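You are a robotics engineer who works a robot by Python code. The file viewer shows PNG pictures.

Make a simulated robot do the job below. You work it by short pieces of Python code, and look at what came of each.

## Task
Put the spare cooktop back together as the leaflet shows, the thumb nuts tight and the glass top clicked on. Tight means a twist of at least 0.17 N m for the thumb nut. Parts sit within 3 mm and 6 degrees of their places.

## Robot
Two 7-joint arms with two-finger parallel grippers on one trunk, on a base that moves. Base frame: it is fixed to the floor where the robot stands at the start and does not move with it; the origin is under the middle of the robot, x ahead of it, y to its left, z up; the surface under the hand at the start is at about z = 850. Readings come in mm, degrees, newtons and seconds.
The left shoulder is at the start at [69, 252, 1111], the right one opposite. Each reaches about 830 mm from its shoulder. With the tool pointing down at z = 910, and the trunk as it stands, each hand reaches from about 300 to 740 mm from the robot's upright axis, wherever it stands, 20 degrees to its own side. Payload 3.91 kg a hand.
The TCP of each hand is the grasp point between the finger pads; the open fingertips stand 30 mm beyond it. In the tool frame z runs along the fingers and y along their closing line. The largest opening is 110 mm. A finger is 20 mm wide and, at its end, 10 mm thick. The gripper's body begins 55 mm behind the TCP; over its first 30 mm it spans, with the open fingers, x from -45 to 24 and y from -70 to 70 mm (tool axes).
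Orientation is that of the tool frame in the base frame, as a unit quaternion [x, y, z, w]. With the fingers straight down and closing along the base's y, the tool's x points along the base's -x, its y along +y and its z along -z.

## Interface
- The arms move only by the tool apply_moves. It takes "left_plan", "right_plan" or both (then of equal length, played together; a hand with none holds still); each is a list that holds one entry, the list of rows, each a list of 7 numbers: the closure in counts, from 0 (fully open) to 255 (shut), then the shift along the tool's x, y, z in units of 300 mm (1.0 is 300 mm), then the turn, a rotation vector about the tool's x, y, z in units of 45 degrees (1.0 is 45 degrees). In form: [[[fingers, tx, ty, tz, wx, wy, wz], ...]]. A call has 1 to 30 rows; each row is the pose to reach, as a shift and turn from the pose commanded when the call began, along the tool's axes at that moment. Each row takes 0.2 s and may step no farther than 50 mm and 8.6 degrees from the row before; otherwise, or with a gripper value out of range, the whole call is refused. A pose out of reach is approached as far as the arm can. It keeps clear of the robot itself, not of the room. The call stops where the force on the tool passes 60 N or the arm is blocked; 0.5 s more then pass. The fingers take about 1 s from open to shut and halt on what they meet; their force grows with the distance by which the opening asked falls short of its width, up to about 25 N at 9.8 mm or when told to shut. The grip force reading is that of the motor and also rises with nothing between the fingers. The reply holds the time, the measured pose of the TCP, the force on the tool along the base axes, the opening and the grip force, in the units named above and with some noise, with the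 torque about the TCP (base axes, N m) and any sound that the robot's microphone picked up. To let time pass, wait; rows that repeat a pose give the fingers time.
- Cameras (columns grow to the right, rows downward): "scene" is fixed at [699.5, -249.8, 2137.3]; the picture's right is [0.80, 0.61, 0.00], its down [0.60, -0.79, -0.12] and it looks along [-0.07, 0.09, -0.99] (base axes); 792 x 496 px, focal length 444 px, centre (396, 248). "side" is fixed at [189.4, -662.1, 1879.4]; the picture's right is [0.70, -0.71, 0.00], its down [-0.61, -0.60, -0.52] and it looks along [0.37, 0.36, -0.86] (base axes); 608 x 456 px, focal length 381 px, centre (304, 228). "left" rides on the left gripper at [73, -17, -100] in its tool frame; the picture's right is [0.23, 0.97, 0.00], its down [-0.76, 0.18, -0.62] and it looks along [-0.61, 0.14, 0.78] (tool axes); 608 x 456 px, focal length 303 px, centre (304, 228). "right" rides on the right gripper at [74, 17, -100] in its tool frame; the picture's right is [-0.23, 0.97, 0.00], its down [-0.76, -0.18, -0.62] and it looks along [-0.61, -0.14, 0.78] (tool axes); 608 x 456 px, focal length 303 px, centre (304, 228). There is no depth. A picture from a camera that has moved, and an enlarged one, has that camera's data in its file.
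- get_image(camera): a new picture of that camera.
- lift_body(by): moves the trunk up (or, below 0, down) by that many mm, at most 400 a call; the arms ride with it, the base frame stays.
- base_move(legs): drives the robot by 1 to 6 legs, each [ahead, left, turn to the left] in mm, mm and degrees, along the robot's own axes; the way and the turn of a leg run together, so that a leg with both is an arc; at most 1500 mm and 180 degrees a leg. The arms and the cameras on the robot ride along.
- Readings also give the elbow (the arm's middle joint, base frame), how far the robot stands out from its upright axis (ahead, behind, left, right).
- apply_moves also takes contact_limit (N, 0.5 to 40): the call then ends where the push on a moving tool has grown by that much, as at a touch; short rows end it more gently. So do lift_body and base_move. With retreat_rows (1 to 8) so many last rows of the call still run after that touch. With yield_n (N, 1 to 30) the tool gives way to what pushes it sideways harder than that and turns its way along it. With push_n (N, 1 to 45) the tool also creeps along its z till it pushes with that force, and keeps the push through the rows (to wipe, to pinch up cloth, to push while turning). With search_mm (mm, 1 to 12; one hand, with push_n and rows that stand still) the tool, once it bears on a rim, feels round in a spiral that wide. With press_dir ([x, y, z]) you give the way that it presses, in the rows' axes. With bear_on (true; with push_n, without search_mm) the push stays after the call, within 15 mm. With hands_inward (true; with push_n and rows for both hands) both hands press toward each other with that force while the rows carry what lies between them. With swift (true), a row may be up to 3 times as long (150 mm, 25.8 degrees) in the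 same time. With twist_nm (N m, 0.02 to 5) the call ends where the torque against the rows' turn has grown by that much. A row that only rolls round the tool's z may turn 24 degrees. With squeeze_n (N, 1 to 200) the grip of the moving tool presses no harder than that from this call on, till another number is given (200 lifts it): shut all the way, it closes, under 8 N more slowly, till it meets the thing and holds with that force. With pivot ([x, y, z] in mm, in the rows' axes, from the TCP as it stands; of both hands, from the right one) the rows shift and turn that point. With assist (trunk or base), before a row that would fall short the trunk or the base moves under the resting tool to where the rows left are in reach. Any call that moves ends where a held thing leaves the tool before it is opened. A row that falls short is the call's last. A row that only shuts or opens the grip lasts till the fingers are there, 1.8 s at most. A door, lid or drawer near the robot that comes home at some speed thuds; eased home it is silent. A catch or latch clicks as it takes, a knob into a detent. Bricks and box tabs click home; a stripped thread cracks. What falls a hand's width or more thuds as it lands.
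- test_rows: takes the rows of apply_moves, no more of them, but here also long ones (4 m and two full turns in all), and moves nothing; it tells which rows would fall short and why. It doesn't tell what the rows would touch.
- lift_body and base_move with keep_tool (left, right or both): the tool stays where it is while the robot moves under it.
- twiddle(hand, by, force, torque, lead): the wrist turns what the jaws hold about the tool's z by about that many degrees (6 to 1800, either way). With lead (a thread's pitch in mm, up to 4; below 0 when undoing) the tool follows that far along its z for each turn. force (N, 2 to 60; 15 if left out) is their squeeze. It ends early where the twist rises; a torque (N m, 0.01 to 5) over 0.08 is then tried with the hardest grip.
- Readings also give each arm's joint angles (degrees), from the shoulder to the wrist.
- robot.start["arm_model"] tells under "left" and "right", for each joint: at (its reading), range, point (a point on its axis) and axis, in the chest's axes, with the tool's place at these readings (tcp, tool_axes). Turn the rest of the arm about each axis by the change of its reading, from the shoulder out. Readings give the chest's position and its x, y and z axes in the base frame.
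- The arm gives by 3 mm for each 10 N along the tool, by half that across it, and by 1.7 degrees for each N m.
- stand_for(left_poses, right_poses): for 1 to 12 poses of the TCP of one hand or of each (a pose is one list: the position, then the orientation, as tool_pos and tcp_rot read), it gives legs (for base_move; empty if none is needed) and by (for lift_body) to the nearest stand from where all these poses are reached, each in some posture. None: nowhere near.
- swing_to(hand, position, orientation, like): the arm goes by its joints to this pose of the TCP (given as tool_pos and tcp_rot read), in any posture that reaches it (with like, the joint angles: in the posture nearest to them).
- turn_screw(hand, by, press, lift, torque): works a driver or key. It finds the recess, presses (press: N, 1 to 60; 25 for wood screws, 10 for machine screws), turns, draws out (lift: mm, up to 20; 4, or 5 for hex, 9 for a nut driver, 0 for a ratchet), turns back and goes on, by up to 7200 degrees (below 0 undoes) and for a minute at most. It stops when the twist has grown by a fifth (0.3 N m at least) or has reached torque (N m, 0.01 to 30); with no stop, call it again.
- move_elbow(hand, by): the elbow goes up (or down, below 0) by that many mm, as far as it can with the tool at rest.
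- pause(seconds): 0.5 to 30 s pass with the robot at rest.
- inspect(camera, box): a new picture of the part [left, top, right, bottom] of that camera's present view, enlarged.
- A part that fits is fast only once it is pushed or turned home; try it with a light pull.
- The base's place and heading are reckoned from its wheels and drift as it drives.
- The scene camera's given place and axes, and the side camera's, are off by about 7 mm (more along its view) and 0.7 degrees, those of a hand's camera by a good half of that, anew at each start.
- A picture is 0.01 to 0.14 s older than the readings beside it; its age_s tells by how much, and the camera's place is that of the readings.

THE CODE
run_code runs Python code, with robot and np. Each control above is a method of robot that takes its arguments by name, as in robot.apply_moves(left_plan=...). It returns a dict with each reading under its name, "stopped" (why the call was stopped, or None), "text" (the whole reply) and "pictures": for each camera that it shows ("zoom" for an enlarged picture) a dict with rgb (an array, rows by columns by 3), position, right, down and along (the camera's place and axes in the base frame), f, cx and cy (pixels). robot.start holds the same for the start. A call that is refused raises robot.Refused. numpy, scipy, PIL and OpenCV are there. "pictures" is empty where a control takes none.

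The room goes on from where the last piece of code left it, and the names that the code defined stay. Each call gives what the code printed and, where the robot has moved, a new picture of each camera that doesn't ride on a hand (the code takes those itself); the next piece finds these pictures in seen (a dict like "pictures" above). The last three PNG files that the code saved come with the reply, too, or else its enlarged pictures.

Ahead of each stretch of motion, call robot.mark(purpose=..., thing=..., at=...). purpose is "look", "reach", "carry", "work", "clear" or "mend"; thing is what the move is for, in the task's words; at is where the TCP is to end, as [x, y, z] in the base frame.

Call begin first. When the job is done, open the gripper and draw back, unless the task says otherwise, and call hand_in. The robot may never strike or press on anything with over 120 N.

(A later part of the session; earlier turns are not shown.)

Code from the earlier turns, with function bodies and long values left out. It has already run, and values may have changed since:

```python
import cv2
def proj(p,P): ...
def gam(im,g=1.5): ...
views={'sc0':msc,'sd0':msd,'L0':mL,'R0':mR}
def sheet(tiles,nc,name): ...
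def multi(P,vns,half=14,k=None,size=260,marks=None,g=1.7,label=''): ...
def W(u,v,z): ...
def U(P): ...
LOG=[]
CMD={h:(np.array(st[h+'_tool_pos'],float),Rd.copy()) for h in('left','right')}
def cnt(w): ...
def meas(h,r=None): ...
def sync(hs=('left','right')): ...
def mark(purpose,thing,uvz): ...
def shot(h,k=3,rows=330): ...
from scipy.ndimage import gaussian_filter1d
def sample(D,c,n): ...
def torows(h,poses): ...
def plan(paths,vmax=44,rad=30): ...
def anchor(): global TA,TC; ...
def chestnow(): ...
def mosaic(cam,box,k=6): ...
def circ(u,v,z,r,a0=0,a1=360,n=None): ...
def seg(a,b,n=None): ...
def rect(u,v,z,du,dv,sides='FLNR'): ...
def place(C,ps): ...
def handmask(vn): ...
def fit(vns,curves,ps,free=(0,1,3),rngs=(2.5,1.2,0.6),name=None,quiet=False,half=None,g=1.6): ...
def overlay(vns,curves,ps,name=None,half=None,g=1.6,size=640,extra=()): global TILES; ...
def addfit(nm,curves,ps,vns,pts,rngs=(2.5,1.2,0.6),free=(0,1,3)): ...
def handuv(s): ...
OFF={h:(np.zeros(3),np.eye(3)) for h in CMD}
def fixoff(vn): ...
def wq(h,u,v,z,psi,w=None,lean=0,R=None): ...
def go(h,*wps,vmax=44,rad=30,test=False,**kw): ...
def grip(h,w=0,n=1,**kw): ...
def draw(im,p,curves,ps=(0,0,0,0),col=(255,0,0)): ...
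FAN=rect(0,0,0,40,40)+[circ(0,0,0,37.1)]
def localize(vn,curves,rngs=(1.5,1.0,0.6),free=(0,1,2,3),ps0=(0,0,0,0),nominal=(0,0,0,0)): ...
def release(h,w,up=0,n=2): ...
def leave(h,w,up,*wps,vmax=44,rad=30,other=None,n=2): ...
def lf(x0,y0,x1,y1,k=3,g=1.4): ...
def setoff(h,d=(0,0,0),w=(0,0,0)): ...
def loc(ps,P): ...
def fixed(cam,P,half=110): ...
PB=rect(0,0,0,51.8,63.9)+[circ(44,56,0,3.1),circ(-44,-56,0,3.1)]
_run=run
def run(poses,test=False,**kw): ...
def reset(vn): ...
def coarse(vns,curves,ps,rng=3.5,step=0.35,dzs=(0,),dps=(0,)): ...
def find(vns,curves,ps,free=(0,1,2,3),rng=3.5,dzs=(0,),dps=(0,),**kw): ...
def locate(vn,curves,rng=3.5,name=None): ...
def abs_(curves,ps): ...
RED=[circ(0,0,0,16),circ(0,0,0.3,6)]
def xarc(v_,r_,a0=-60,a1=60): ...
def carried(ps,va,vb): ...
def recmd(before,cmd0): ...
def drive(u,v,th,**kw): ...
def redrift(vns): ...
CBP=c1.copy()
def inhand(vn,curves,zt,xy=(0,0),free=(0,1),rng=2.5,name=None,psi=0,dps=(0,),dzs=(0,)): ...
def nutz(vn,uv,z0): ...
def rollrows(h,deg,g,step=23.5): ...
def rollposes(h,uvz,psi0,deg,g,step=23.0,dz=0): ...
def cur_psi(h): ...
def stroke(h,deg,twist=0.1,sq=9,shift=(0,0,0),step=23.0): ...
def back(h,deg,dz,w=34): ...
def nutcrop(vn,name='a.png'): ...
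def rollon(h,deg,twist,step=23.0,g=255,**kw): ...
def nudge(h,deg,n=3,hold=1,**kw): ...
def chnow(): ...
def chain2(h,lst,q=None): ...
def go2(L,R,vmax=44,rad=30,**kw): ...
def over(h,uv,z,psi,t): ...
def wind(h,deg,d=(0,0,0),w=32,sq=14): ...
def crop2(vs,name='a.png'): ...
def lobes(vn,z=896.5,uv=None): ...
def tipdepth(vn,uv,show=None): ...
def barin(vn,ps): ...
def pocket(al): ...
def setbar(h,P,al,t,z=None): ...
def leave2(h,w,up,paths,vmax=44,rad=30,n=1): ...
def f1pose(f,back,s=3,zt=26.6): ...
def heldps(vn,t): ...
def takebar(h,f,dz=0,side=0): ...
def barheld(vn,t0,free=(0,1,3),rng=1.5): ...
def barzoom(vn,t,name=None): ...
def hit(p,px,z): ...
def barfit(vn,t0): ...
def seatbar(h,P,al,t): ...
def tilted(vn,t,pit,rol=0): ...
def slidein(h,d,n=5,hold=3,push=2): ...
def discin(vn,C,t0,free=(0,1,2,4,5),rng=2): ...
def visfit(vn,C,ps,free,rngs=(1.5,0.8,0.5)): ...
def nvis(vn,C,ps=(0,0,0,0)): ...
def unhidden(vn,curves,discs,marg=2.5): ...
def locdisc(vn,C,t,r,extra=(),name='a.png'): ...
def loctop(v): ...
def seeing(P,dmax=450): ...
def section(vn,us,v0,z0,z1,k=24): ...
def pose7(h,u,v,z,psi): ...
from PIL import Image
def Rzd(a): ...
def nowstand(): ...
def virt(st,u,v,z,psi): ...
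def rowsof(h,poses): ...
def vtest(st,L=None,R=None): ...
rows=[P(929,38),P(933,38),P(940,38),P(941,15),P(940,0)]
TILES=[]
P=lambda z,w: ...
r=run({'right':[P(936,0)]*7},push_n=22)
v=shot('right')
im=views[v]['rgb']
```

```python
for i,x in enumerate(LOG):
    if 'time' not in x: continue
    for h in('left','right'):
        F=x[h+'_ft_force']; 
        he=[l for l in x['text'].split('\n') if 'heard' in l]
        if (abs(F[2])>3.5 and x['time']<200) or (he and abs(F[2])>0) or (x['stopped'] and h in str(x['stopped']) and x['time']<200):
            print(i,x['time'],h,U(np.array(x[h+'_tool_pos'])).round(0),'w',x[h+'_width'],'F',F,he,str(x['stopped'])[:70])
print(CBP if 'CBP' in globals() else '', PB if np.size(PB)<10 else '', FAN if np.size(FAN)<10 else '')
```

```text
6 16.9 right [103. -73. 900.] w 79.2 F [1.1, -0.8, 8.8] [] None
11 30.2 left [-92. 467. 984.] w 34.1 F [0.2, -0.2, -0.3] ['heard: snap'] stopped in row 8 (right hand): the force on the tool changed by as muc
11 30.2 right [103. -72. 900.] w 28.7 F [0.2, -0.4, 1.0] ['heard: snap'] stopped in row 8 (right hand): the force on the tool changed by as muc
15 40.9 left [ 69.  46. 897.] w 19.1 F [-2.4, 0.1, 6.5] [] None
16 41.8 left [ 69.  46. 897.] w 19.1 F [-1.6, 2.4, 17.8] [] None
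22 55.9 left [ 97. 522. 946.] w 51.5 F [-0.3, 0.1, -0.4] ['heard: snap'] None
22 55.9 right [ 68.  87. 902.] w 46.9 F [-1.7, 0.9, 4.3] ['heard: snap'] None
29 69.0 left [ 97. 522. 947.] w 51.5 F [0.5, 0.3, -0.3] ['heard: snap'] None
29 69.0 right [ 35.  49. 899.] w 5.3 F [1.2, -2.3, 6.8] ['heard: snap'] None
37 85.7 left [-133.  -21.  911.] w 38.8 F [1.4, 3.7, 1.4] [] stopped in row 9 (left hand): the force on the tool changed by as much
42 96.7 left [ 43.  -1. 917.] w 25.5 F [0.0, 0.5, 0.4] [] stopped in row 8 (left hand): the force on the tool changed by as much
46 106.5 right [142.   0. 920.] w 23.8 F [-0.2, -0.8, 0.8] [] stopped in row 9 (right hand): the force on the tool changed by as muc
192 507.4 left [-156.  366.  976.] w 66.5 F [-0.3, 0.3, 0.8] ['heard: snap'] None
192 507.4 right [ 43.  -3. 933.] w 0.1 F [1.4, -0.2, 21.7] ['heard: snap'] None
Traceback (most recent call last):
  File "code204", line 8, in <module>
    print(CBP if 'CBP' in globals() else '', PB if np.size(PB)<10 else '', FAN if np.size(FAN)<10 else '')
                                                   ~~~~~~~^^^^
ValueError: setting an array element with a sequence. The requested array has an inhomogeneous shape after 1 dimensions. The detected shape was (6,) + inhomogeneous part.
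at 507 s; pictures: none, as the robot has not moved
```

```python
for i,x in enumerate(LOG[:52]):
    if 'time' not in x: continue
    s='%d %.1f '%(i,x['time'])
    for h in('left','right'):
        s+=' | %s w%.0f F%s %s'%(U(np.array(x[h+'_tool_pos'])).round(0).astype(int).tolist(),x[h+'_width'],np.round(x[h+'_ft_force']).astype(int).tolist(),np.round(x.get(h+'_mean force',[])).tolist() if h+'_mean force' in x else '')
    print(s,'STOP' if x['stopped'] else '', 'SNAP' if 'heard' in x['text'] else '')
im=robot.inspect(camera='scene',box=[330,115,500,275])['pictures']['zoom']['rgb']
Image.fromarray(gam(im,1.5)).save('a.png')
```

```text
0 1.9  | [25, -40, 1157] w110 F[-1, 0, 1]  | [-35, -359, 1166] w110 F[0, 0, -1]   
1 5.6  | [-92, 467, 984] w34 F[0, 0, 0]  | [-34, -358, 1167] w110 F[0, 0, 0]   
2 10.3  | [-92, 467, 984] w34 F[0, 0, 0]  | [-35, -216, 984] w110 F[0, 1, -1]   
3 11.8  | [-92, 467, 984] w34 F[-1, -1, 0]  | [-34, -217, 891] w88 F[0, 0, 0]   
4 12.8  | [-92, 467, 984] w34 F[1, 1, 0] [0.0, -0.0, 0.0] | [-34, -217, 891] w79 F[0, 0, -1] [0.0, 0.0, 0.0]  
5 15.3  | [-92, 467, 984] w34 F[0, 1, 0]  | [104, -73, 915] w79 F[0, 0, 0]   
6 16.9  | [-92, 467, 984] w34 F[1, 0, 0]  | [103, -73, 900] w79 F[1, -1, 9]   
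7 21.9  | [-91, 467, 984] w34 F[0, -1, 0]  | [247, -616, 930] w42 F[1, -1, 0]   
8 23.4  | [-92, 467, 984] w34 F[-1, 0, -1]  | [250, -618, 887] w38 F[0, 1, 0]   
9 24.0  | [-92, 467, 984] w34 F[0, 0, 1] [-0.0, 0.0, 0.0] | [250, -618, 887] w29 F[0, 0, 0] [-0.0, 0.0, -0.0]  
10 28.0  | [-92, 467, 984] w34 F[0, 0, 0]  | [103, -71, 917] w29 F[-1, 1, -1]   
11 30.2  | [-92, 467, 984] w34 F[0, 0, 0]  | [103, -72, 900] w29 F[0, 0, 1]  STOP SNAP
12 35.3  | [-95, 470, 896] w29 F[0, 0, 0]  | [-112, -672, 931] w57 F[0, 0, -1]   
13 35.9  | [-95, 470, 896] w19 F[1, 0, 1] [-0.0, 0.0, 0.0] | [-112, -672, 932] w57 F[0, 0, 0] [0.0, 0.0, 0.0]  
14 39.3  | [67, 44, 911] w19 F[0, 0, -1]  | [-112, -673, 932] w57 F[-1, 0, 0]   
15 40.9  | [69, 46, 897] w19 F[-2, 0, 6]  | [-112, -673, 932] w57 F[0, 0, 1]   
16 41.8  | [69, 46, 897] w19 F[-2, 2, 18]  | [-112, -675, 931] w57 F[0, 1, 0]   
17 46.5  | [99, 523, 945] w52 F[-1, 0, 0]  | [-108, -673, 889] w56 F[0, 0, 0]   
18 47.4  | [100, 523, 945] w52 F[0, 0, 1] [0.0, -0.0, 0.0] | [-108, -673, 889] w47 F[1, 0, 1] [-0.0, -0.0, -0.0]  
19 49.5  | [97, 522, 946] w52 F[0, 0, 0]  | [-64, -478, 974] w47 F[-1, -1, 0]   
20 53.1  | [97, 522, 946] w52 F[1, 0, 0]  | [66, 87, 954] w47 F[0, 0, 0]   
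21 54.3  | [97, 522, 947] w52 F[0, 0, 0]  | [68, 88, 916] w47 F[-1, 0, -1]   
22 55.9  | [97, 522, 946] w52 F[0, 0, 0]  | [68, 87, 902] w47 F[-2, 1, 4]   SNAP
23 59.7  | [97, 522, 946] w52 F[0, 0, 0]  | [43, -271, 914] w13 F[0, 0, 0]   
24 61.6  | [97, 522, 946] w52 F[0, -1, 0]  | [42, -272, 892] w13 F[0, 0, 0]   
25 62.1  | [97, 522, 946] w52 F[-1, 0, 0] [-0.0, -0.0, 0.0] | [42, -272, 892] w6 F[0, 0, 1] [0.0, 0.0, 0.0]  
26 63.5  | [97, 522, 946] w52 F[-1, -1, 1]  | [42, -271, 890] w11 F[0, 0, 0]   
27 64.3  | [97, 522, 946] w52 F[0, 0, 1] [-0.0, -0.0, 0.0] | [42, -271, 890] w5 F[0, 0, 0] [-0.0, -0.0, 0.0]  
28 67.1  | [97, 522, 947] w52 F[-1, 0, 0]  | [36, 50, 909] w5 F[0, 1, 0]   
29 69.0  | [97, 522, 947] w52 F[0, 0, 0]  | [35, 49, 899] w5 F[1, -2, 7]   SNAP
30 72.9  | [97, 522, 946] w52 F[0, 0, 0]  | [195, -327, 944] w34 F[0, 0, -1]   
31 74.3  | [272, 342, 946] w52 F[0, 0, 0]  | [105, -497, 944] w34 F[-1, 0, -1]   
32 75.7  | [274, 338, 888] w50 F[0, 0, 1]  | [107, -497, 943] w34 F[0, 0, 1]   
33 76.7  | [274, 338, 888] w39 F[1, -1, 0] [0.0, 0.0, -0.0] | [107, -497, 943] w34 F[0, 0, 0] [-0.0, 0.0, 0.0]  
34 78.2  | [218, 289, 969] w39 F[-1, 0, 0]  | [107, -497, 943] w34 F[0, -1, -1]   
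35 80.0  | [41, 469, 969] w39 F[0, 1, -1]  | [195, -308, 943] w34 F[1, 0, 0]   
36 83.4  | [-129, -18, 933] w39 F[0, -1, 0]  | [196, -308, 943] w34 F[0, 0, 0]   
37 85.7  | [-133, -21, 911] w39 F[1, 4, 1]  | [196, -307, 943] w34 F[0, 0, 1]  STOP 
38 89.6  | [-76, 264, 928] w33 F[1, 0, 1]  | [196, -308, 943] w34 F[0, 0, 0]   
39 90.7  | [-78, 265, 899] w33 F[0, 0, 2]  | [195, -308, 943] w34 F[1, -1, 0]   
40 91.3  | [-80, 264, 897] w26 F[0, 0, 3] [-0.0, 0.0, 3.0] | [195, -308, 943] w34 F[-1, 0, 1] [-0.0, -1.0, 0.0]  
41 94.1  | [42, 0, 937] w26 F[0, 0, -1]  | [196, -308, 943] w34 F[0, 0, 0]   
42 96.7  | [43, -1, 917] w26 F[0, 0, 0]  | [195, -308, 943] w34 F[0, 0, 0]  STOP 
43 101.0  | [66, 429, 925] w33 F[0, -1, 0]  | [195, -324, 884] w33 F[0, 0, 0]   
44 101.5  | [64, 429, 924] w33 F[-1, 0, 0] [-0.0, -0.0, 0.0] | [194, -324, 884] w24 F[-1, 0, -1] [0.0, -0.0, -0.0]  
45 104.3  | [64, 429, 924] w33 F[0, 0, 0]  | [139, -1, 933] w24 F[0, 0, -1]   
46 106.5  | [64, 429, 924] w33 F[0, 1, 0]  | [142, 0, 920] w24 F[0, -1, 1]  STOP 
47 131.4  | [64, 429, 924] w33 F[0, 1, 0] [0.0, 0.0, 0.0] | [141, -1, 920] w38 F[2, 0, 0] [-0.0, -0.0, 0.0]  
48 190.5  | [64, 429, 924] w33 F[0, 0, -1] [-0.0, -0.0, 0.0] | [141, 0, 918] w38 F[-1, 0, -1] [0.0, 0.0, 0.0]  
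49 194.1  | [64, 429, 924] w33 F[0, 0, 0]  | [141, 0, 917] w34 F[0, 0, 1]   
50 195.4  | [64, 429, 924] w33 F[0, 0, 0]  | [141, -1, 918] w24 F[0, 0, 0]   
51 199.0  | [64, 429, 924] w33 F[0, 1, 0]  | [141, -2, 917] w24 F[0, 0, 0]
at 507 s; pictures: a.png
```

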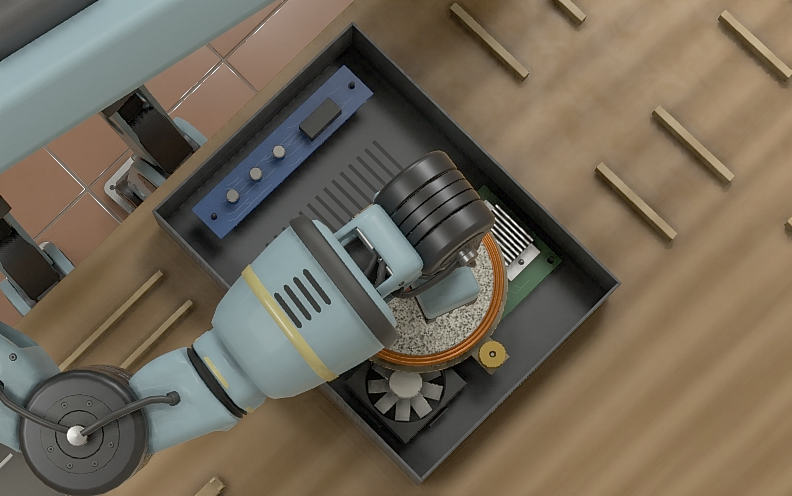

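```python
import linecache
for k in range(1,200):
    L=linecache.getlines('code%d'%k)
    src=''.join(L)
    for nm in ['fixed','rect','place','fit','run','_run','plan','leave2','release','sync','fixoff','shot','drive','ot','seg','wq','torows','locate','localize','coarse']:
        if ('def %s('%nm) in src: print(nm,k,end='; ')
def srcof(f):
    L=linecache.getlines(f.__code__.co_filename); i=f.__code__.co_firstlineno-1; j=i+1
    while j<len(L) and L[j].startswith((' ','\t')): j+=1
    return ''.join(L[i:j])
print()
for f in [fixed,rect,seg,place,fit,run,_run,plan,sync,fixoff,shot,drive,locate,localize,torows,wq,cnt,overlay]: print(srcof(f))
```

```text
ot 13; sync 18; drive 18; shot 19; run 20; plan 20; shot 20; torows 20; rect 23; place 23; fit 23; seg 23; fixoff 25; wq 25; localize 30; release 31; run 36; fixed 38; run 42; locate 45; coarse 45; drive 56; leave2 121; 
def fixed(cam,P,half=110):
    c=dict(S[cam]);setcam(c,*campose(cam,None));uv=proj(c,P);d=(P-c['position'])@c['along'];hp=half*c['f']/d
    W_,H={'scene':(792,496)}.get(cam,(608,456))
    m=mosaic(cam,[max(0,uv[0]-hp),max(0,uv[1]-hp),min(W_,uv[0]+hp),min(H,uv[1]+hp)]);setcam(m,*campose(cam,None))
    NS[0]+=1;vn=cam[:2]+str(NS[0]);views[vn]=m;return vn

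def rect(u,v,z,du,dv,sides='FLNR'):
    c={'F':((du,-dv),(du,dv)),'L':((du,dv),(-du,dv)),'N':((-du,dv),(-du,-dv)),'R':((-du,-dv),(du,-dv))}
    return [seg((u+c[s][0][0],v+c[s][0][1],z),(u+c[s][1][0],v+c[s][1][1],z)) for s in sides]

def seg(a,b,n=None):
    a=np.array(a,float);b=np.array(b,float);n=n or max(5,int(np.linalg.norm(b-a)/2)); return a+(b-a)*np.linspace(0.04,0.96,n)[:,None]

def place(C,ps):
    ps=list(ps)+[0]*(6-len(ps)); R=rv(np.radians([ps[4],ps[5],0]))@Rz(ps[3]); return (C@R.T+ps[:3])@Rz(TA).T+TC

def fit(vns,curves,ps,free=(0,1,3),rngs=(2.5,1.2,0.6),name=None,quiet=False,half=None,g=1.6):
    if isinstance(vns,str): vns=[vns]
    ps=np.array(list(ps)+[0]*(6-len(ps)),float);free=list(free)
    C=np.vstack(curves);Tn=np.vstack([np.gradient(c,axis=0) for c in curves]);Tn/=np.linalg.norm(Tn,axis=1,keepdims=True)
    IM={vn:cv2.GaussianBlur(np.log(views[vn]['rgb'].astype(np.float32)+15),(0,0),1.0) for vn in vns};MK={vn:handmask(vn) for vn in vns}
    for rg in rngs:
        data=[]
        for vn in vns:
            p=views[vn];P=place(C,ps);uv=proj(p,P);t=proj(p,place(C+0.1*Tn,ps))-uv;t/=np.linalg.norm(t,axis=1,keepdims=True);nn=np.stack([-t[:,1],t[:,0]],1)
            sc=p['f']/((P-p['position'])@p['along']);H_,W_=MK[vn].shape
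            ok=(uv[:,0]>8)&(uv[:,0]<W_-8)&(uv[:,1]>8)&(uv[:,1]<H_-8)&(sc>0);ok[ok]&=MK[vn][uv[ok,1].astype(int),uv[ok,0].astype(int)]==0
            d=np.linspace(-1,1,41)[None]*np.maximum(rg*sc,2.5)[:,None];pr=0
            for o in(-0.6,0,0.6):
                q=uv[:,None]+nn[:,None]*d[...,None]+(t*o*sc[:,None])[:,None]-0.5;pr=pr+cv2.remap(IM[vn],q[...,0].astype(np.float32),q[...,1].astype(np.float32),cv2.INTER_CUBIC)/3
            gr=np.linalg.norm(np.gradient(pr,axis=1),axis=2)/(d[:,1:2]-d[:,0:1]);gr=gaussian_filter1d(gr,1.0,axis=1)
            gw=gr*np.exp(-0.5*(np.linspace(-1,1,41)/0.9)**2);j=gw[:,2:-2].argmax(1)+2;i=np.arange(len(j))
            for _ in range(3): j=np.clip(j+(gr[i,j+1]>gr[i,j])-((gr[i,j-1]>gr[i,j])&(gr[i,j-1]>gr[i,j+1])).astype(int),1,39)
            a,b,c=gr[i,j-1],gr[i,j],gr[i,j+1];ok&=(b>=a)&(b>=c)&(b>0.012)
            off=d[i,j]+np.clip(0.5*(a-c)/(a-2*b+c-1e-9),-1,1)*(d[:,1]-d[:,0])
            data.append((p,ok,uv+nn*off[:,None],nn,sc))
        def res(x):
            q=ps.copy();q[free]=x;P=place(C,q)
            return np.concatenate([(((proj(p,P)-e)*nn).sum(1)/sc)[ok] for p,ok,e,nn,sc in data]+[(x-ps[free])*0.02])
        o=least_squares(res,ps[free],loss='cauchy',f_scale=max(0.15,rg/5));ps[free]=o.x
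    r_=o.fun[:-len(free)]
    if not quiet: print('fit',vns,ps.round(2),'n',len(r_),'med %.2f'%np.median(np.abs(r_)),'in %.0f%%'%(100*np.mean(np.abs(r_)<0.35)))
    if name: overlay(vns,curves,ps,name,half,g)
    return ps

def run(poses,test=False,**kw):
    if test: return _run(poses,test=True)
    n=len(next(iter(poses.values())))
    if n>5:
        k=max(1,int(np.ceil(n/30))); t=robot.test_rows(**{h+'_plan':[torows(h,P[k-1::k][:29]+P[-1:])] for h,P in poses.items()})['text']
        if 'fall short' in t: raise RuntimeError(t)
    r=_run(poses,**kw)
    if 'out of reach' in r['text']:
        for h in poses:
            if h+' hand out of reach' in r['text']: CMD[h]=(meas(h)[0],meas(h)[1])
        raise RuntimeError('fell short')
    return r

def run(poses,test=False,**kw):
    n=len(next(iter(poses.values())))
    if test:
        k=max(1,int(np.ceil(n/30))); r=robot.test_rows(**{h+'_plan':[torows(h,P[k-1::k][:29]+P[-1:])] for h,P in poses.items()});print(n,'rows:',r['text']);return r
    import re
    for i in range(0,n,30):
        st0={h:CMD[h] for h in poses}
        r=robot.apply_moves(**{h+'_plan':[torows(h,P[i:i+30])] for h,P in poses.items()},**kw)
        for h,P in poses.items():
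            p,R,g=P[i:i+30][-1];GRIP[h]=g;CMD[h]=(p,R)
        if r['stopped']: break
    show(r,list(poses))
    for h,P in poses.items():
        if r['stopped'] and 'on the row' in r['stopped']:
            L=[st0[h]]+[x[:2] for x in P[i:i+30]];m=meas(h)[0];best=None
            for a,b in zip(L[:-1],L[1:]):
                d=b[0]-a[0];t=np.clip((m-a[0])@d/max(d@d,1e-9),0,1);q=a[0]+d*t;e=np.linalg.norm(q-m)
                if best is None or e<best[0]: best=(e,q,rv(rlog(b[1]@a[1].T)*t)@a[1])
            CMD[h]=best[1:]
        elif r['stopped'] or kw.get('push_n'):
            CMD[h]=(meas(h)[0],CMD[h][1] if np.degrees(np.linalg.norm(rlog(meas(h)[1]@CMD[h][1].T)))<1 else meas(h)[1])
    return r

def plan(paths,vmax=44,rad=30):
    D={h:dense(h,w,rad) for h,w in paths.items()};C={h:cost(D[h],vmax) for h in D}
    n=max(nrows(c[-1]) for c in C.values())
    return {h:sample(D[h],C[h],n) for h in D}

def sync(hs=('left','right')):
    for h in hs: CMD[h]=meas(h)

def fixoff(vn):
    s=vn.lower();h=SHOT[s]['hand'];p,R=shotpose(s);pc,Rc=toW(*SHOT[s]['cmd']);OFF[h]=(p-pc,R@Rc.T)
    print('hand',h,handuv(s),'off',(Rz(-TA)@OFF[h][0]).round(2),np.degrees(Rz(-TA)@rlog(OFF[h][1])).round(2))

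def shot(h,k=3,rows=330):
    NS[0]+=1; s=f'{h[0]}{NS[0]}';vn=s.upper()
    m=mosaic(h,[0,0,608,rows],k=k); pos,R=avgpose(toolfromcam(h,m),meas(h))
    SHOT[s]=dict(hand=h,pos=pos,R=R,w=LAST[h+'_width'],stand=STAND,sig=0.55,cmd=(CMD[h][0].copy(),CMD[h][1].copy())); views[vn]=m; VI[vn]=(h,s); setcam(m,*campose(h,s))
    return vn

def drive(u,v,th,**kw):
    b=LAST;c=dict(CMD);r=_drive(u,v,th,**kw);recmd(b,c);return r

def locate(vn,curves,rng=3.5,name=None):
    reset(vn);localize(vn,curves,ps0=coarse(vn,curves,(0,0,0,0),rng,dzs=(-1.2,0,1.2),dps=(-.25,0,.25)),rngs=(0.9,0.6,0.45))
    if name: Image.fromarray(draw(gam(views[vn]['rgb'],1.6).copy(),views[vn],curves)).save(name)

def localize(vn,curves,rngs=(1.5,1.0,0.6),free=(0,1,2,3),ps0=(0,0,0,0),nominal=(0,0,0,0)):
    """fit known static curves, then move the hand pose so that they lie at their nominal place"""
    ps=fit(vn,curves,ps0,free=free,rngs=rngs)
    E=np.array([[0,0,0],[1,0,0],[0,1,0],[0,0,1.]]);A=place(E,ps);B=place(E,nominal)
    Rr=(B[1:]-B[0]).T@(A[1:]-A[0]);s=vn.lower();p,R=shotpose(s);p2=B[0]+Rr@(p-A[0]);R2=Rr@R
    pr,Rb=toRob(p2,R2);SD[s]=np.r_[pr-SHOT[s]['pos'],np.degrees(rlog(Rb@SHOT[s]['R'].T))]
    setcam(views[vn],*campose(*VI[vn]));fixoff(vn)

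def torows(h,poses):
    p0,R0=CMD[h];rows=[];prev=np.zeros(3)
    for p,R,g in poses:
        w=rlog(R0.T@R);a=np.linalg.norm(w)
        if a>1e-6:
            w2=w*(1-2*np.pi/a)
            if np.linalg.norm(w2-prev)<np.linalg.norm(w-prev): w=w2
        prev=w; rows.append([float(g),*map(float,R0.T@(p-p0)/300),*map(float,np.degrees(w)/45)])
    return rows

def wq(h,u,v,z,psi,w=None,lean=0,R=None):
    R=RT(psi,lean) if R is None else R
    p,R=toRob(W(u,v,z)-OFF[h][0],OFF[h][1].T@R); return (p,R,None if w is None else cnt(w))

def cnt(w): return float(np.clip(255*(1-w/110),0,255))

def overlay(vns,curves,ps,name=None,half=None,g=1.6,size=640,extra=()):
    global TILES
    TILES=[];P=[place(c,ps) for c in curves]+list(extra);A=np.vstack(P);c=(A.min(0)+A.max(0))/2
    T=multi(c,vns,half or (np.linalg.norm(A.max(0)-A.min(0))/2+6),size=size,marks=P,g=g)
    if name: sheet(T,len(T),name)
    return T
at 507 s; pictures: none, as the robot has not moved
```

```python
def saveov(vn,curves,ps,name,g=1.6,w=1100):
    im=draw(gam(views[vn]['rgb'],g).copy(),views[vn],curves,ps)
    Image.fromarray(im).resize((w,int(w*im.shape[0]/im.shape[1])),Image.LANCZOS).save(name)
sg=fixed('scene',W(0,-494,875),250); ig=fixed('side',W(0,-494,875),250); st=fixed('scene',W(0,0,902),250)
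GL=rect(0,0,0,174.6,129.9)
print(views[sg]['rgb'].shape,views[ig]['rgb'].shape)
pg1=find([sg],GL,(-5.3,-494.5,875.3,0.3),free=(0,1,3),rng=5)
pg2=find([ig],GL,(-5.3,-494.5,875.3,0.3),free=(0,1,3),rng=5)
RT0=rect(0,-0.375,902.4,174.7,129.8)
pt=find([st],RT0,(-2,-1,0,-0.5),free=(0,1,3),rng=5)
saveov(sg,GL,pg1,'a.png');saveov(ig,GL,pg2,'b.png');saveov(st,RT0,pt,'c.png')
```

```text
(1068, 1068, 3) (1098, 1092, 3)
fit ['sc181'] [  -5.32 -494.67  875.3     0.03    0.      0.  ] n 513 med 0.34 in 50%
fit ['si182'] [  -6.03 -495.32  875.3    -0.04    0.      0.  ] n 595 med 0.19 in 75%
fit ['sc183'] [ 1.49 -1.71  0.   -0.48  0.    0.  ] n 407 med 0.16 in 78%
at 507 s; pictures: a.png, b.png, c.png
```

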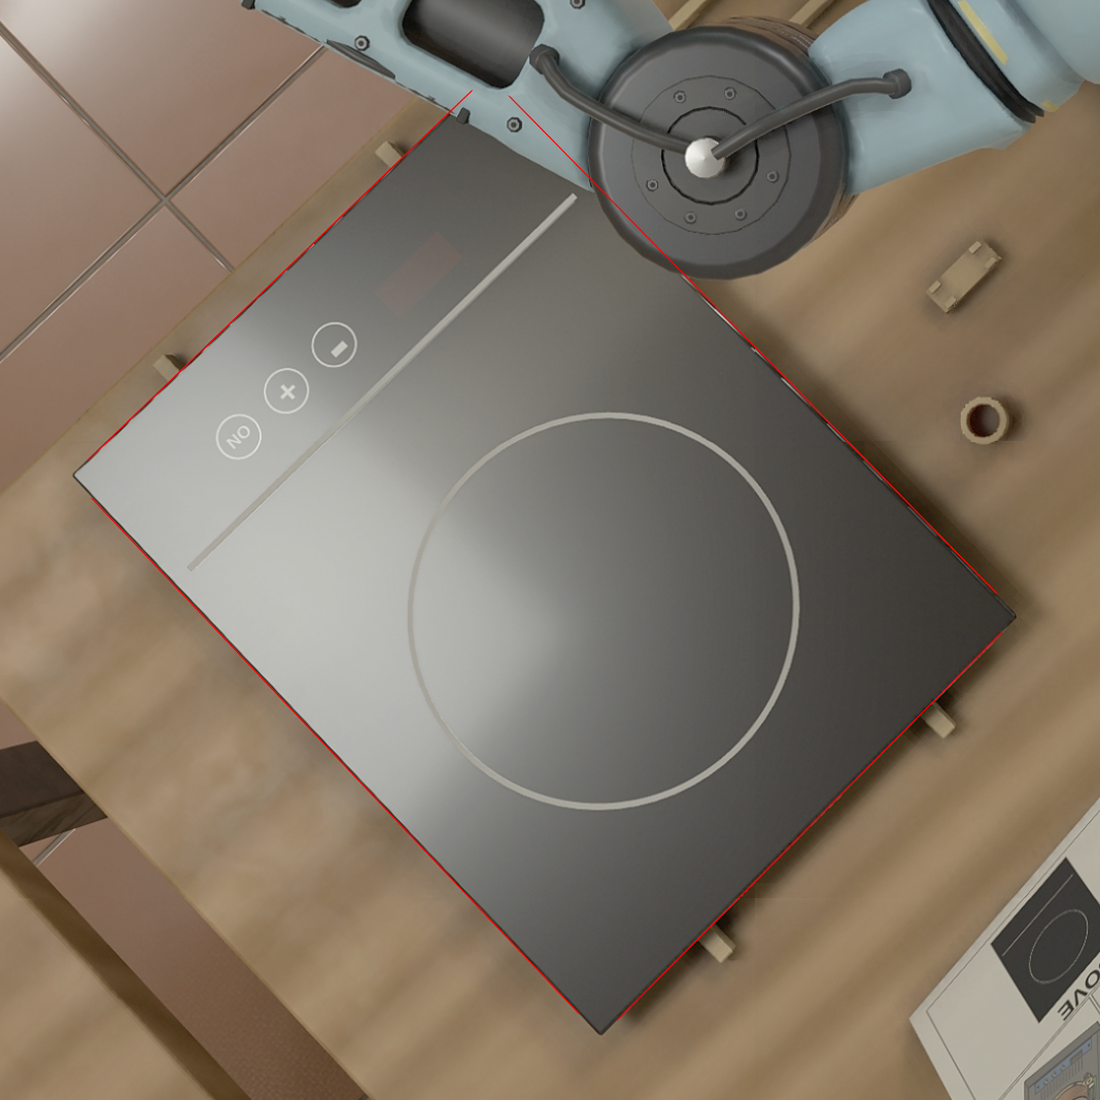

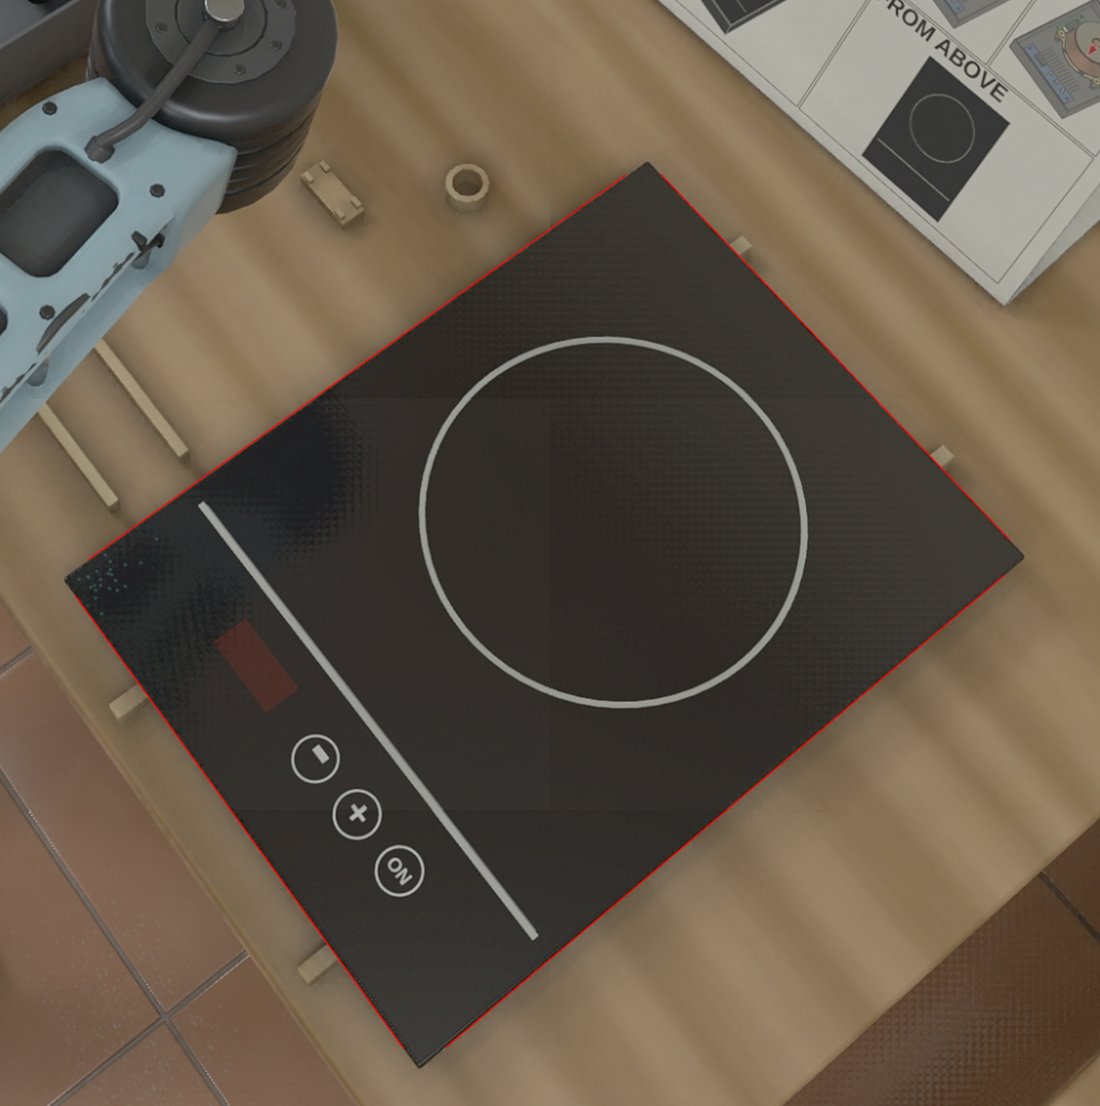

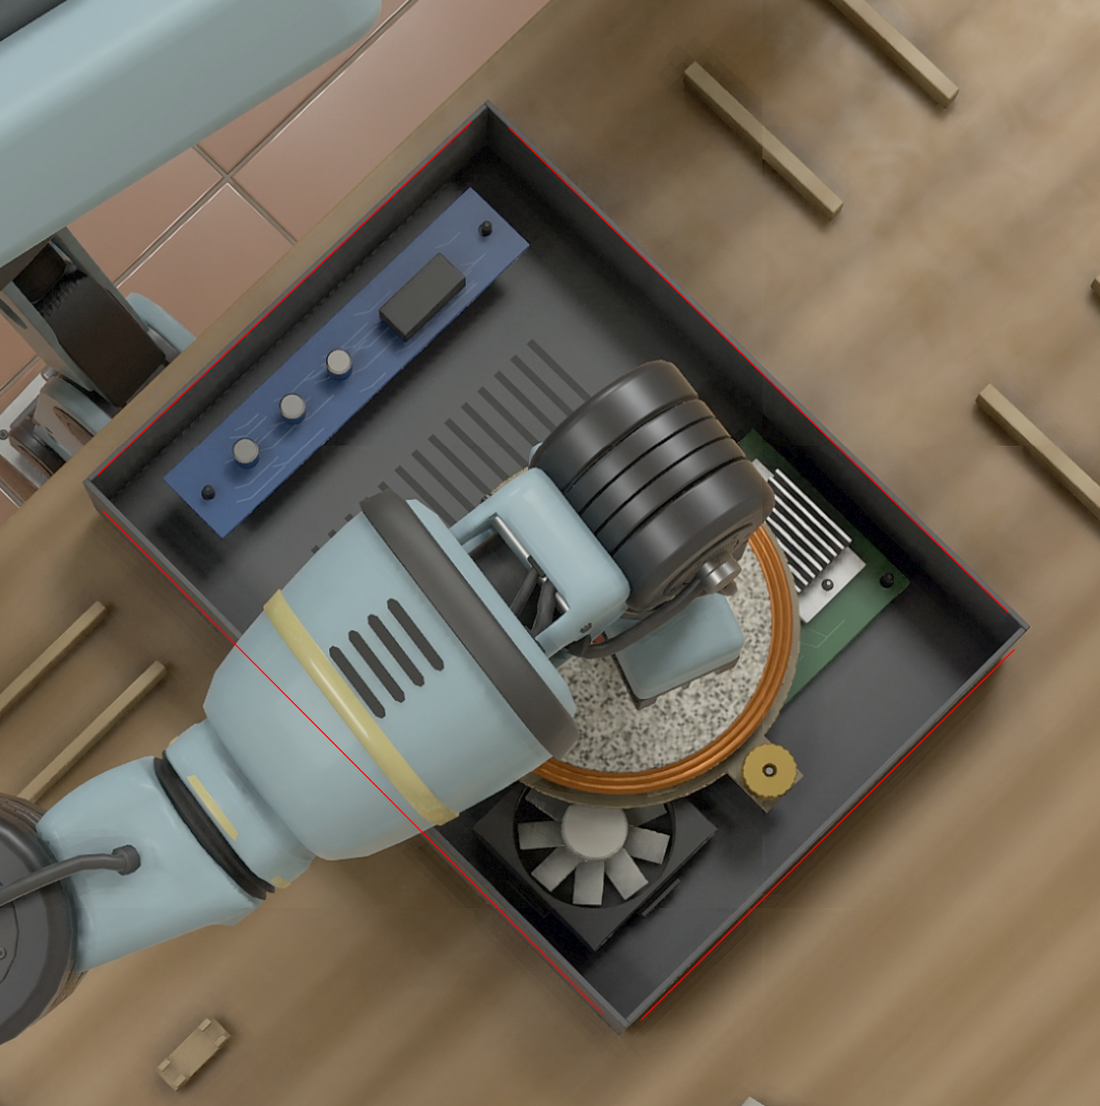

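```python
def strip(vn,side,c,a0,a1,z,half=8,k=20,step=1.0,ps=(0,0,0,0)):
    """image across an edge: side 'u' -> edge at u=c running along v in a0..a1; 'v' -> edge at v=c running along u"""
    p=views[vn]; d=np.arange(-half,half,1/k)+c; a=np.arange(a0,a1,step)
    D,A=np.meshgrid(d,a); C=np.stack([D,A,np.full_like(D,z)] if side=='u' else [A,D,np.full_like(D,z)],-1)
    uv=proj(p,place(C.reshape(-1,3),ps)).reshape(D.shape+(2,))-0.5
    return cv2.remap(p['rgb'],uv[...,0].astype(np.float32),uv[...,1].astype(np.float32),cv2.INTER_CUBIC),d
def ptile(vn,side,c,a0,a1,z,half=8,k=20,ps=(0,0,0,0),H=150,say=True):
    im,d=strip(vn,side,c,a0,a1,z,half,k,ps=ps); pr=np.log(im.astype(float).mean(0)+10)
    g=np.linalg.norm(gaussian_filter1d(pr,2,axis=0,order=1),axis=1)*k
    pk=[i for i in range(2,len(g)-2) if g[i]>g[i-1] and g[i]>=g[i+1] and g[i]>0.12]
    sg=gaussian_filter1d(pr.mean(1),2,order=1)
    if say: print(vn,side,c,(a0,a1),[('%.2f'%d[i],'%+.1f'%(g[i]*np.sign(sg[i]))) for i in pk])
    t=cv2.resize(gam(im,1.8),(im.shape[1],H),interpolation=cv2.INTER_AREA).copy()
    m=pr.mean(1); y=(H-5-(m-m.min())/(np.ptp(m)+1e-6)*(H-30)).astype(np.int32)
    cv2.polylines(t,[np.stack([np.arange(len(y)),y],1).astype(np.int32)],False,(0,255,0),1)
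    for x in np.arange(np.ceil(d[0]/2)*2,d[-1],2):
        i=int((x-d[0])*k); cv2.line(t,(i,H-8),(i,H),(255,255,0),1); cv2.putText(t,'%d'%abs(x),(i-10,H-10),0,0.3,(255,255,0),1)
    cv2.putText(t,'%s %s %d..%d'%(vn,side,a0,a1),(2,12),0,0.4,(255,255,0),1)
    return t
T=[]
for a in [('u',174,-110,-60),('u',174,60,110),('u',-174,-110,-60),('u',-174,60,110),('v',129,-150,-100),('v',129,100,150),('v',-130,-165,-125),('v',-130,100,150)]:
    T.append(ptile(st,*a,902.4))
for a in [('u',169,-600,-570),('u',169,-420,-380),('u',-180,-610,-570),('u',-180,-540,-450),('v',-365,-40,20),('v',-365,100,150),('v',-625,-165,-100),('v',-625,100,150)]:
    T.append(ptile(sg,*a,875.3))
sheet(T,4,'a.png')
for P_ in [(0,-130,902),(100,-130,902),(174,0,902),(-174,0,902),(0,129,902)]:
    print(P_,seeing(W(*P_),260)[-8:])
```

```text
sc183 u 174 (-110, -60) [('170.45', '+0.7'), ('172.80', '-0.7'), ('173.95', '-2.5'), ('174.60', '+0.8'), ('175.95', '+0.2'), ('177.25', '-0.1'), ('178.05', '+0.4'), ('181.55', '+0.4')]
sc183 u 174 (60, 110) [('171.05', '-0.3'), ('171.90', '+1.8'), ('172.95', '-0.2'), ('174.20', '-0.9'), ('175.40', '-2.0'), ('176.15', '+0.4'), ('177.65', '+0.2'), ('179.65', '+0.3')]
sc183 u -174 (-110, -60) [('-176.45', '-0.6'), ('-175.70', '+0.2'), ('-173.85', '-1.3'), ('-172.80', '+0.1'), ('-166.25', '-0.2')]
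sc183 u -174 (60, 110) [('-175.00', '-0.7'), ('-174.20', '+0.2'), ('-172.50', '-1.4'), ('-169.90', '-0.1'), ('-166.65', '-0.2'), ('-166.35', '-0.2')]
sc183 v 129 (-150, -100) [('126.55', '+0.2'), ('126.85', '+0.1'), ('127.95', '-0.2'), ('128.85', '+1.9'), ('131.30', '-0.6')]
sc183 v 129 (100, 150) [('122.25', '+0.1'), ('125.00', '+0.1'), ('125.80', '-0.2'), ('126.65', '+1.8'), ('129.40', '+0.5')]
sc183 v -130 (-165, -125) [('-136.40', '-0.1'), ('-132.50', '-0.4'), ('-131.60', '+0.2'), ('-130.80', '+0.1'), ('-130.00', '+0.1'), ('-128.50', '-0.2'), ('-127.75', '+0.9'), ('-126.15', '+0.2'), ('-125.05', '-2.0'), ('-124.20', '+0.2')]
sc183 v -130 (100, 150) [('-135.00', '-0.4'), ('-134.20', '+0.3'), ('-133.00', '+0.1'), ('-130.85', '-0.2'), ('-130.05', '+0.4'), ('-128.50', '+0.2'), ('-127.35', '-3.5'), ('-126.55', '+0.3')]
sc181 u 169 (-600, -570) [('167.60', '-0.7'), ('168.60', '-0.2'), ('169.00', '+0.3'), ('169.65', '-0.9'), ('173.45', '+0.2'), ('173.85', '+0.2'), ('174.35', '+0.3'), ('175.40', '+0.3'), ('176.80', '+0.4')]
sc181 u 169 (-420, -380) [('167.45', '-0.2'), ('168.40', '-0.5'), ('169.10', '+2.3'), ('170.00', '-2.8'), ('170.70', '+0.5'), ('174.00', '+0.2'), ('174.70', '+0.2'), ('175.40', '+0.3'), ('176.75', '+0.2')]
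sc181 u -180 (-610, -570) [('-180.80', '+0.2'), ('-179.90', '-2.7'), ('-179.25', '+3.3')]
sc181 u -180 (-540, -450) [('-180.75', '+0.2'), ('-179.80', '-2.4'), ('-179.10', '+2.1')]
sc181 v -365 (-40, 20) [('-367.00', '-0.8'), ('-366.30', '+2.1'), ('-365.45', '-2.6'), ('-364.90', '+1.4'), ('-364.30', '-0.5')]
sc181 v -365 (100, 150) [('-367.05', '-1.0'), ('-366.30', '+1.8'), ('-365.55', '-2.0'), ('-365.05', '+1.4'), ('-364.45', '-1.7'), ('-363.75', '+0.3'), ('-360.55', '+0.2'), ('-359.00', '+0.1'), ('-357.20', '+0.4')]
sc181 v -625 (-165, -100) [('-625.15', '+0.2'), ('-624.20', '-3.9'), ('-623.65', '+5.3'), ('-622.60', '-0.2')]
sc181 v -625 (100, 150) [('-625.25', '+0.2'), ('-624.25', '-3.3'), ('-623.65', '+2.5')]
(0, -130, 902) [('R4', [-54, -292, 1085]), ('R97', [58, -126, 1018]), ('R98', [-67, -143, 1019]), ('R99', [-87, -107, 1019]), ('R111', [-79, -49, 1023]), ('R113', [-80, -49, 1016]), ('R115', [-79, -49, 1016]), ('R117', [-75, -55, 1060])]
(100, -130, 902) [('L159', [7, -84, 1031]), ('L160', [9, -87, 1026]), ('L161', [9, -87, 1026]), ('L162', [8, -87, 1026]), ('L163', [7, -87, 1026]), ('L169', [5, -83, 1029]), ('L170', [6, -82, 1027]), ('L171', [6, -81, 1027])]
(174, 0, 902) [('L154', [46, -21, 1066]), ('R173', [-3, -65, 1066]), ('R174', [-3, -66, 1046]), ('R175', [-3, -66, 1033]), ('R176', [-3, -66, 1027]), ('R178', [-2, -67, 1035]), ('R179', [-2, -67, 1035]), ('R180', [-2, -67, 1033])]
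(-174, 0, 902) [('L86', [42, 33, 1016]), ('L134', [53, -123, 1021]), ('L135', [53, -122, 1019])]
(0, 129, 902) [('L159', [7, -84, 1031]), ('L160', [9, -87, 1026]), ('L161', [9, -87, 1026]), ('L162', [8, -87, 1026]), ('L163', [7, -87, 1026]), ('L169', [5, -83, 1029]), ('L170', [6, -82, 1027]), ('L171', [6, -81, 1027])]
at 507 s; pictures: a.png
```

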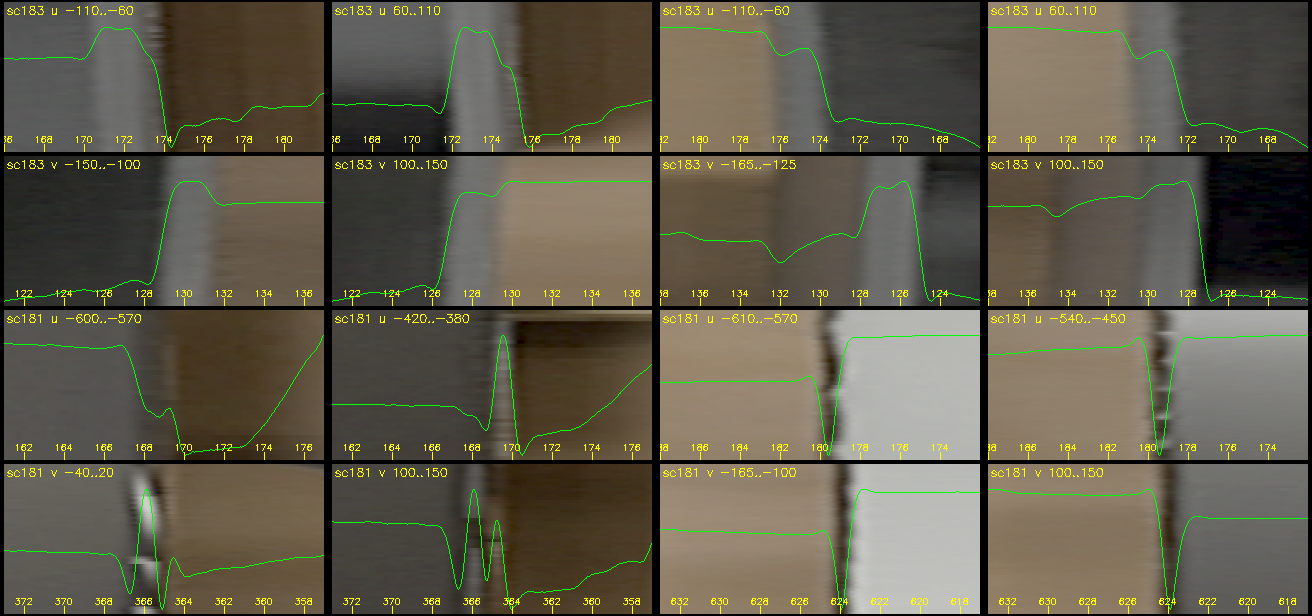

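```python
ST=(-416,-247,0)
def both(vv,z,gap=140): return (0,vv+gap,z,90.5),(0,vv-gap,z,90.5)
seq=[both(-100,975),both(-300,960),both(-495,940,147),both(-495,897),both(-495,960),both(-370,960),both(-250,960),both(-120,960),both(0,960),both(0,928)]
L=[s[0] for s in seq];R=[s[1] for s in seq]
L[0]=(-30,20,975,75);R[0]=(30,-260,975,75)
print(vtest(ST,L,R))
LW=[(-20,190,972,70,90),(0,-120,962,88,100),(-1.3,-235.4,940,90.5,100)]
RW=[(41,0,970,70,20),(5,-400,962,88,100),(1.3,-529.4,947,90.5,100)]
pl=plan({'left':[wq('left',*w) for w in LW],'right':[wq('right',*w) for w in RW]},44,30)
for a,b in zip(pl['left'],pl['right']): print(U(a[0]).round(0),U(b[0]).round(0),round(a[2]),round(b[2]))
run(pl,test=True);print(OFF['left'][0])
Image.fromarray(np.zeros((8,8,3),np.uint8)).save('a.png')
```

```text
every row is in reach
[-144.  352.  976.] [ 43.  -3. 947.] 97 237
[-123.  325.  975.] [ 41. -18. 969.] 88 202
[-97. 291. 975.] [ 37. -54. 969.] 78 185
[-71. 257. 974.] [ 33. -91. 969.] 68 168
[-44. 224. 973.] [  29. -128.  968.] 57 151
[-20. 188. 973.] [  25. -165.  967.] 47 134
[-15. 146. 972.] [  21. -201.  967.] 43 117
[-13. 103. 970.] [  17. -238.  966.] 40 100
[-11.  60. 969.] [  13. -275.  965.] 37 83
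[ -9.  17. 967.] [   9. -312.  964.] 34 65
[ -7. -25. 966.] [   5. -348.  964.] 30 48
[ -5. -68. 965.] [   1. -385.  963.] 27 31
[  -3. -111.  963.] [  -2. -422.  960.] 24 23
[  -3. -154.  957.] [  -4. -459.  956.] 23 23
[  -5. -196.  949.] [  -5. -495.  952.] 23 23
[  -6. -224.  944.] [  -6. -520.  949.] 23 23
[  -6. -238.  941.] [  -7. -532.  947.] 23 23
17 rows: every row is in reach
[ 0.70966009 -0.14062283 -0.88224288]
at 507 s; pictures: scene, side, a.png
```

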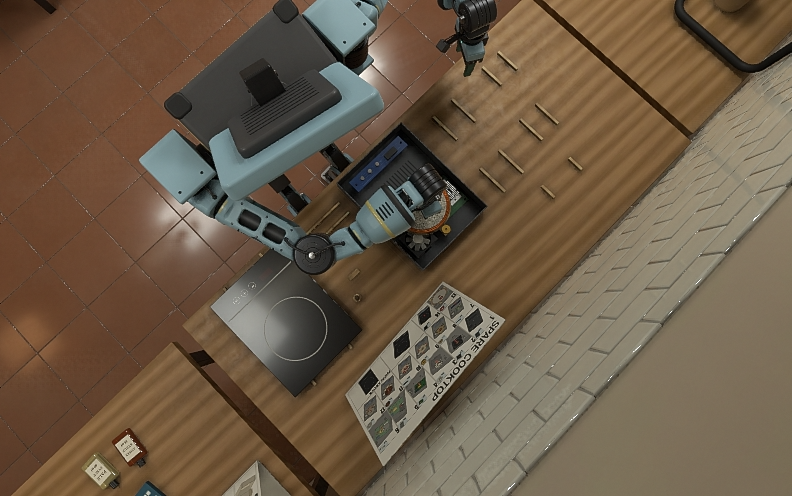

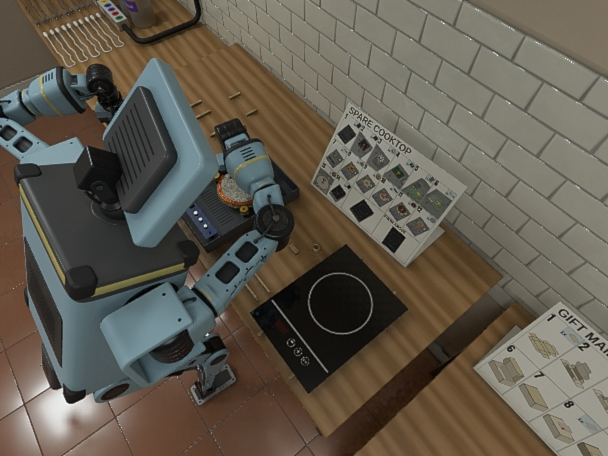

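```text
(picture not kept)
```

```python
pl['right'][0]=(pl['right'][0][0],pl['right'][0][1],255.0)
mark('reach','glass top',(0,-635,897.5))
r=run(pl)
sync()
r=drive(-416,-247,0)
sync()
vl=shot('left'); vr=shot('right')
print(handuv(vl),handuv(vr))
PG=(0,-495.4,875.3,0.5)
saveov(vl,GL,PG,'a.png');saveov(vr,GL,PG,'b.png')
```

```text
t 511.5 stopped: None ["left joints allow a turn about the tool's z of: [170.0, -170.0]", "right joints allow a turn about the tool's z of: [220.0, -120.0]"]
 l uvz [  -5.1 -233.3  943.7] psi 90.7 tilt [0.2 0.3] m-c [-2.7  2.5  2.8] [-0.1 -0.2 -0. ] w 99.5 gf 0.0 F [0.8, 0.5, -0.7] T [0.02, 0.0, 0.02] q [116, -3, -83, 91, -94, 98, 4]
 r uvz [   1.6 -527.7  939.2] psi 90.6 tilt [-0.7 -0.5] m-c [-0.6  1.9 -8.3] [-0.3  0.4 -0.3] w 99.8 gf 0.1 F [0.1, 0.2, 0.0] T [0.01, 0.02, -0.01] q [109, 78, -75, 118, 90, -96, -50]
leg [   2.1 -113.8] -0.3
t 513.5 stopped: None []
 l uvz [  -3.1 -350.5  944.3] psi 90.4 tilt [0.2 0.1] m-c [-1.6 -0.7  0.6] [-0.2  0.  -0.1] w 99.5 gf 0.0 F [0.7, -0.1, -0.7] T [0.0, -0.01, -0.01] q [116, -3, -83, 91, -94, 98, 4]
 r uvz [   2.  -646.7  940.2] psi 90.3 tilt [-0.6 -0.4] m-c [-2.4 -2.5  1. ] [ 0.1 -0.1 -0. ] w 99.8 gf 0.0 F [-0.4, 0.7, -0.2] T [0.01, -0.03, 0.02] q [109, 78, -75, 119, 91, -96, -50]
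[102.7, -165.0, -8.3] wanted [ 101.4 -163.8] [151.7, -174.8, 1120.2] [483.0, 299.0, 309.0, 641.0]
turn -0.31 -0.29
(array([  -3.2 , -351.37,  943.73]), np.float64(90.38), array([0.28, 0.11])) (array([   2.18, -645.66,  940.13]), np.float64(90.36), array([-0.65, -0.48]))
at 514 s; pictures: scene, side, a.png, b.png
```

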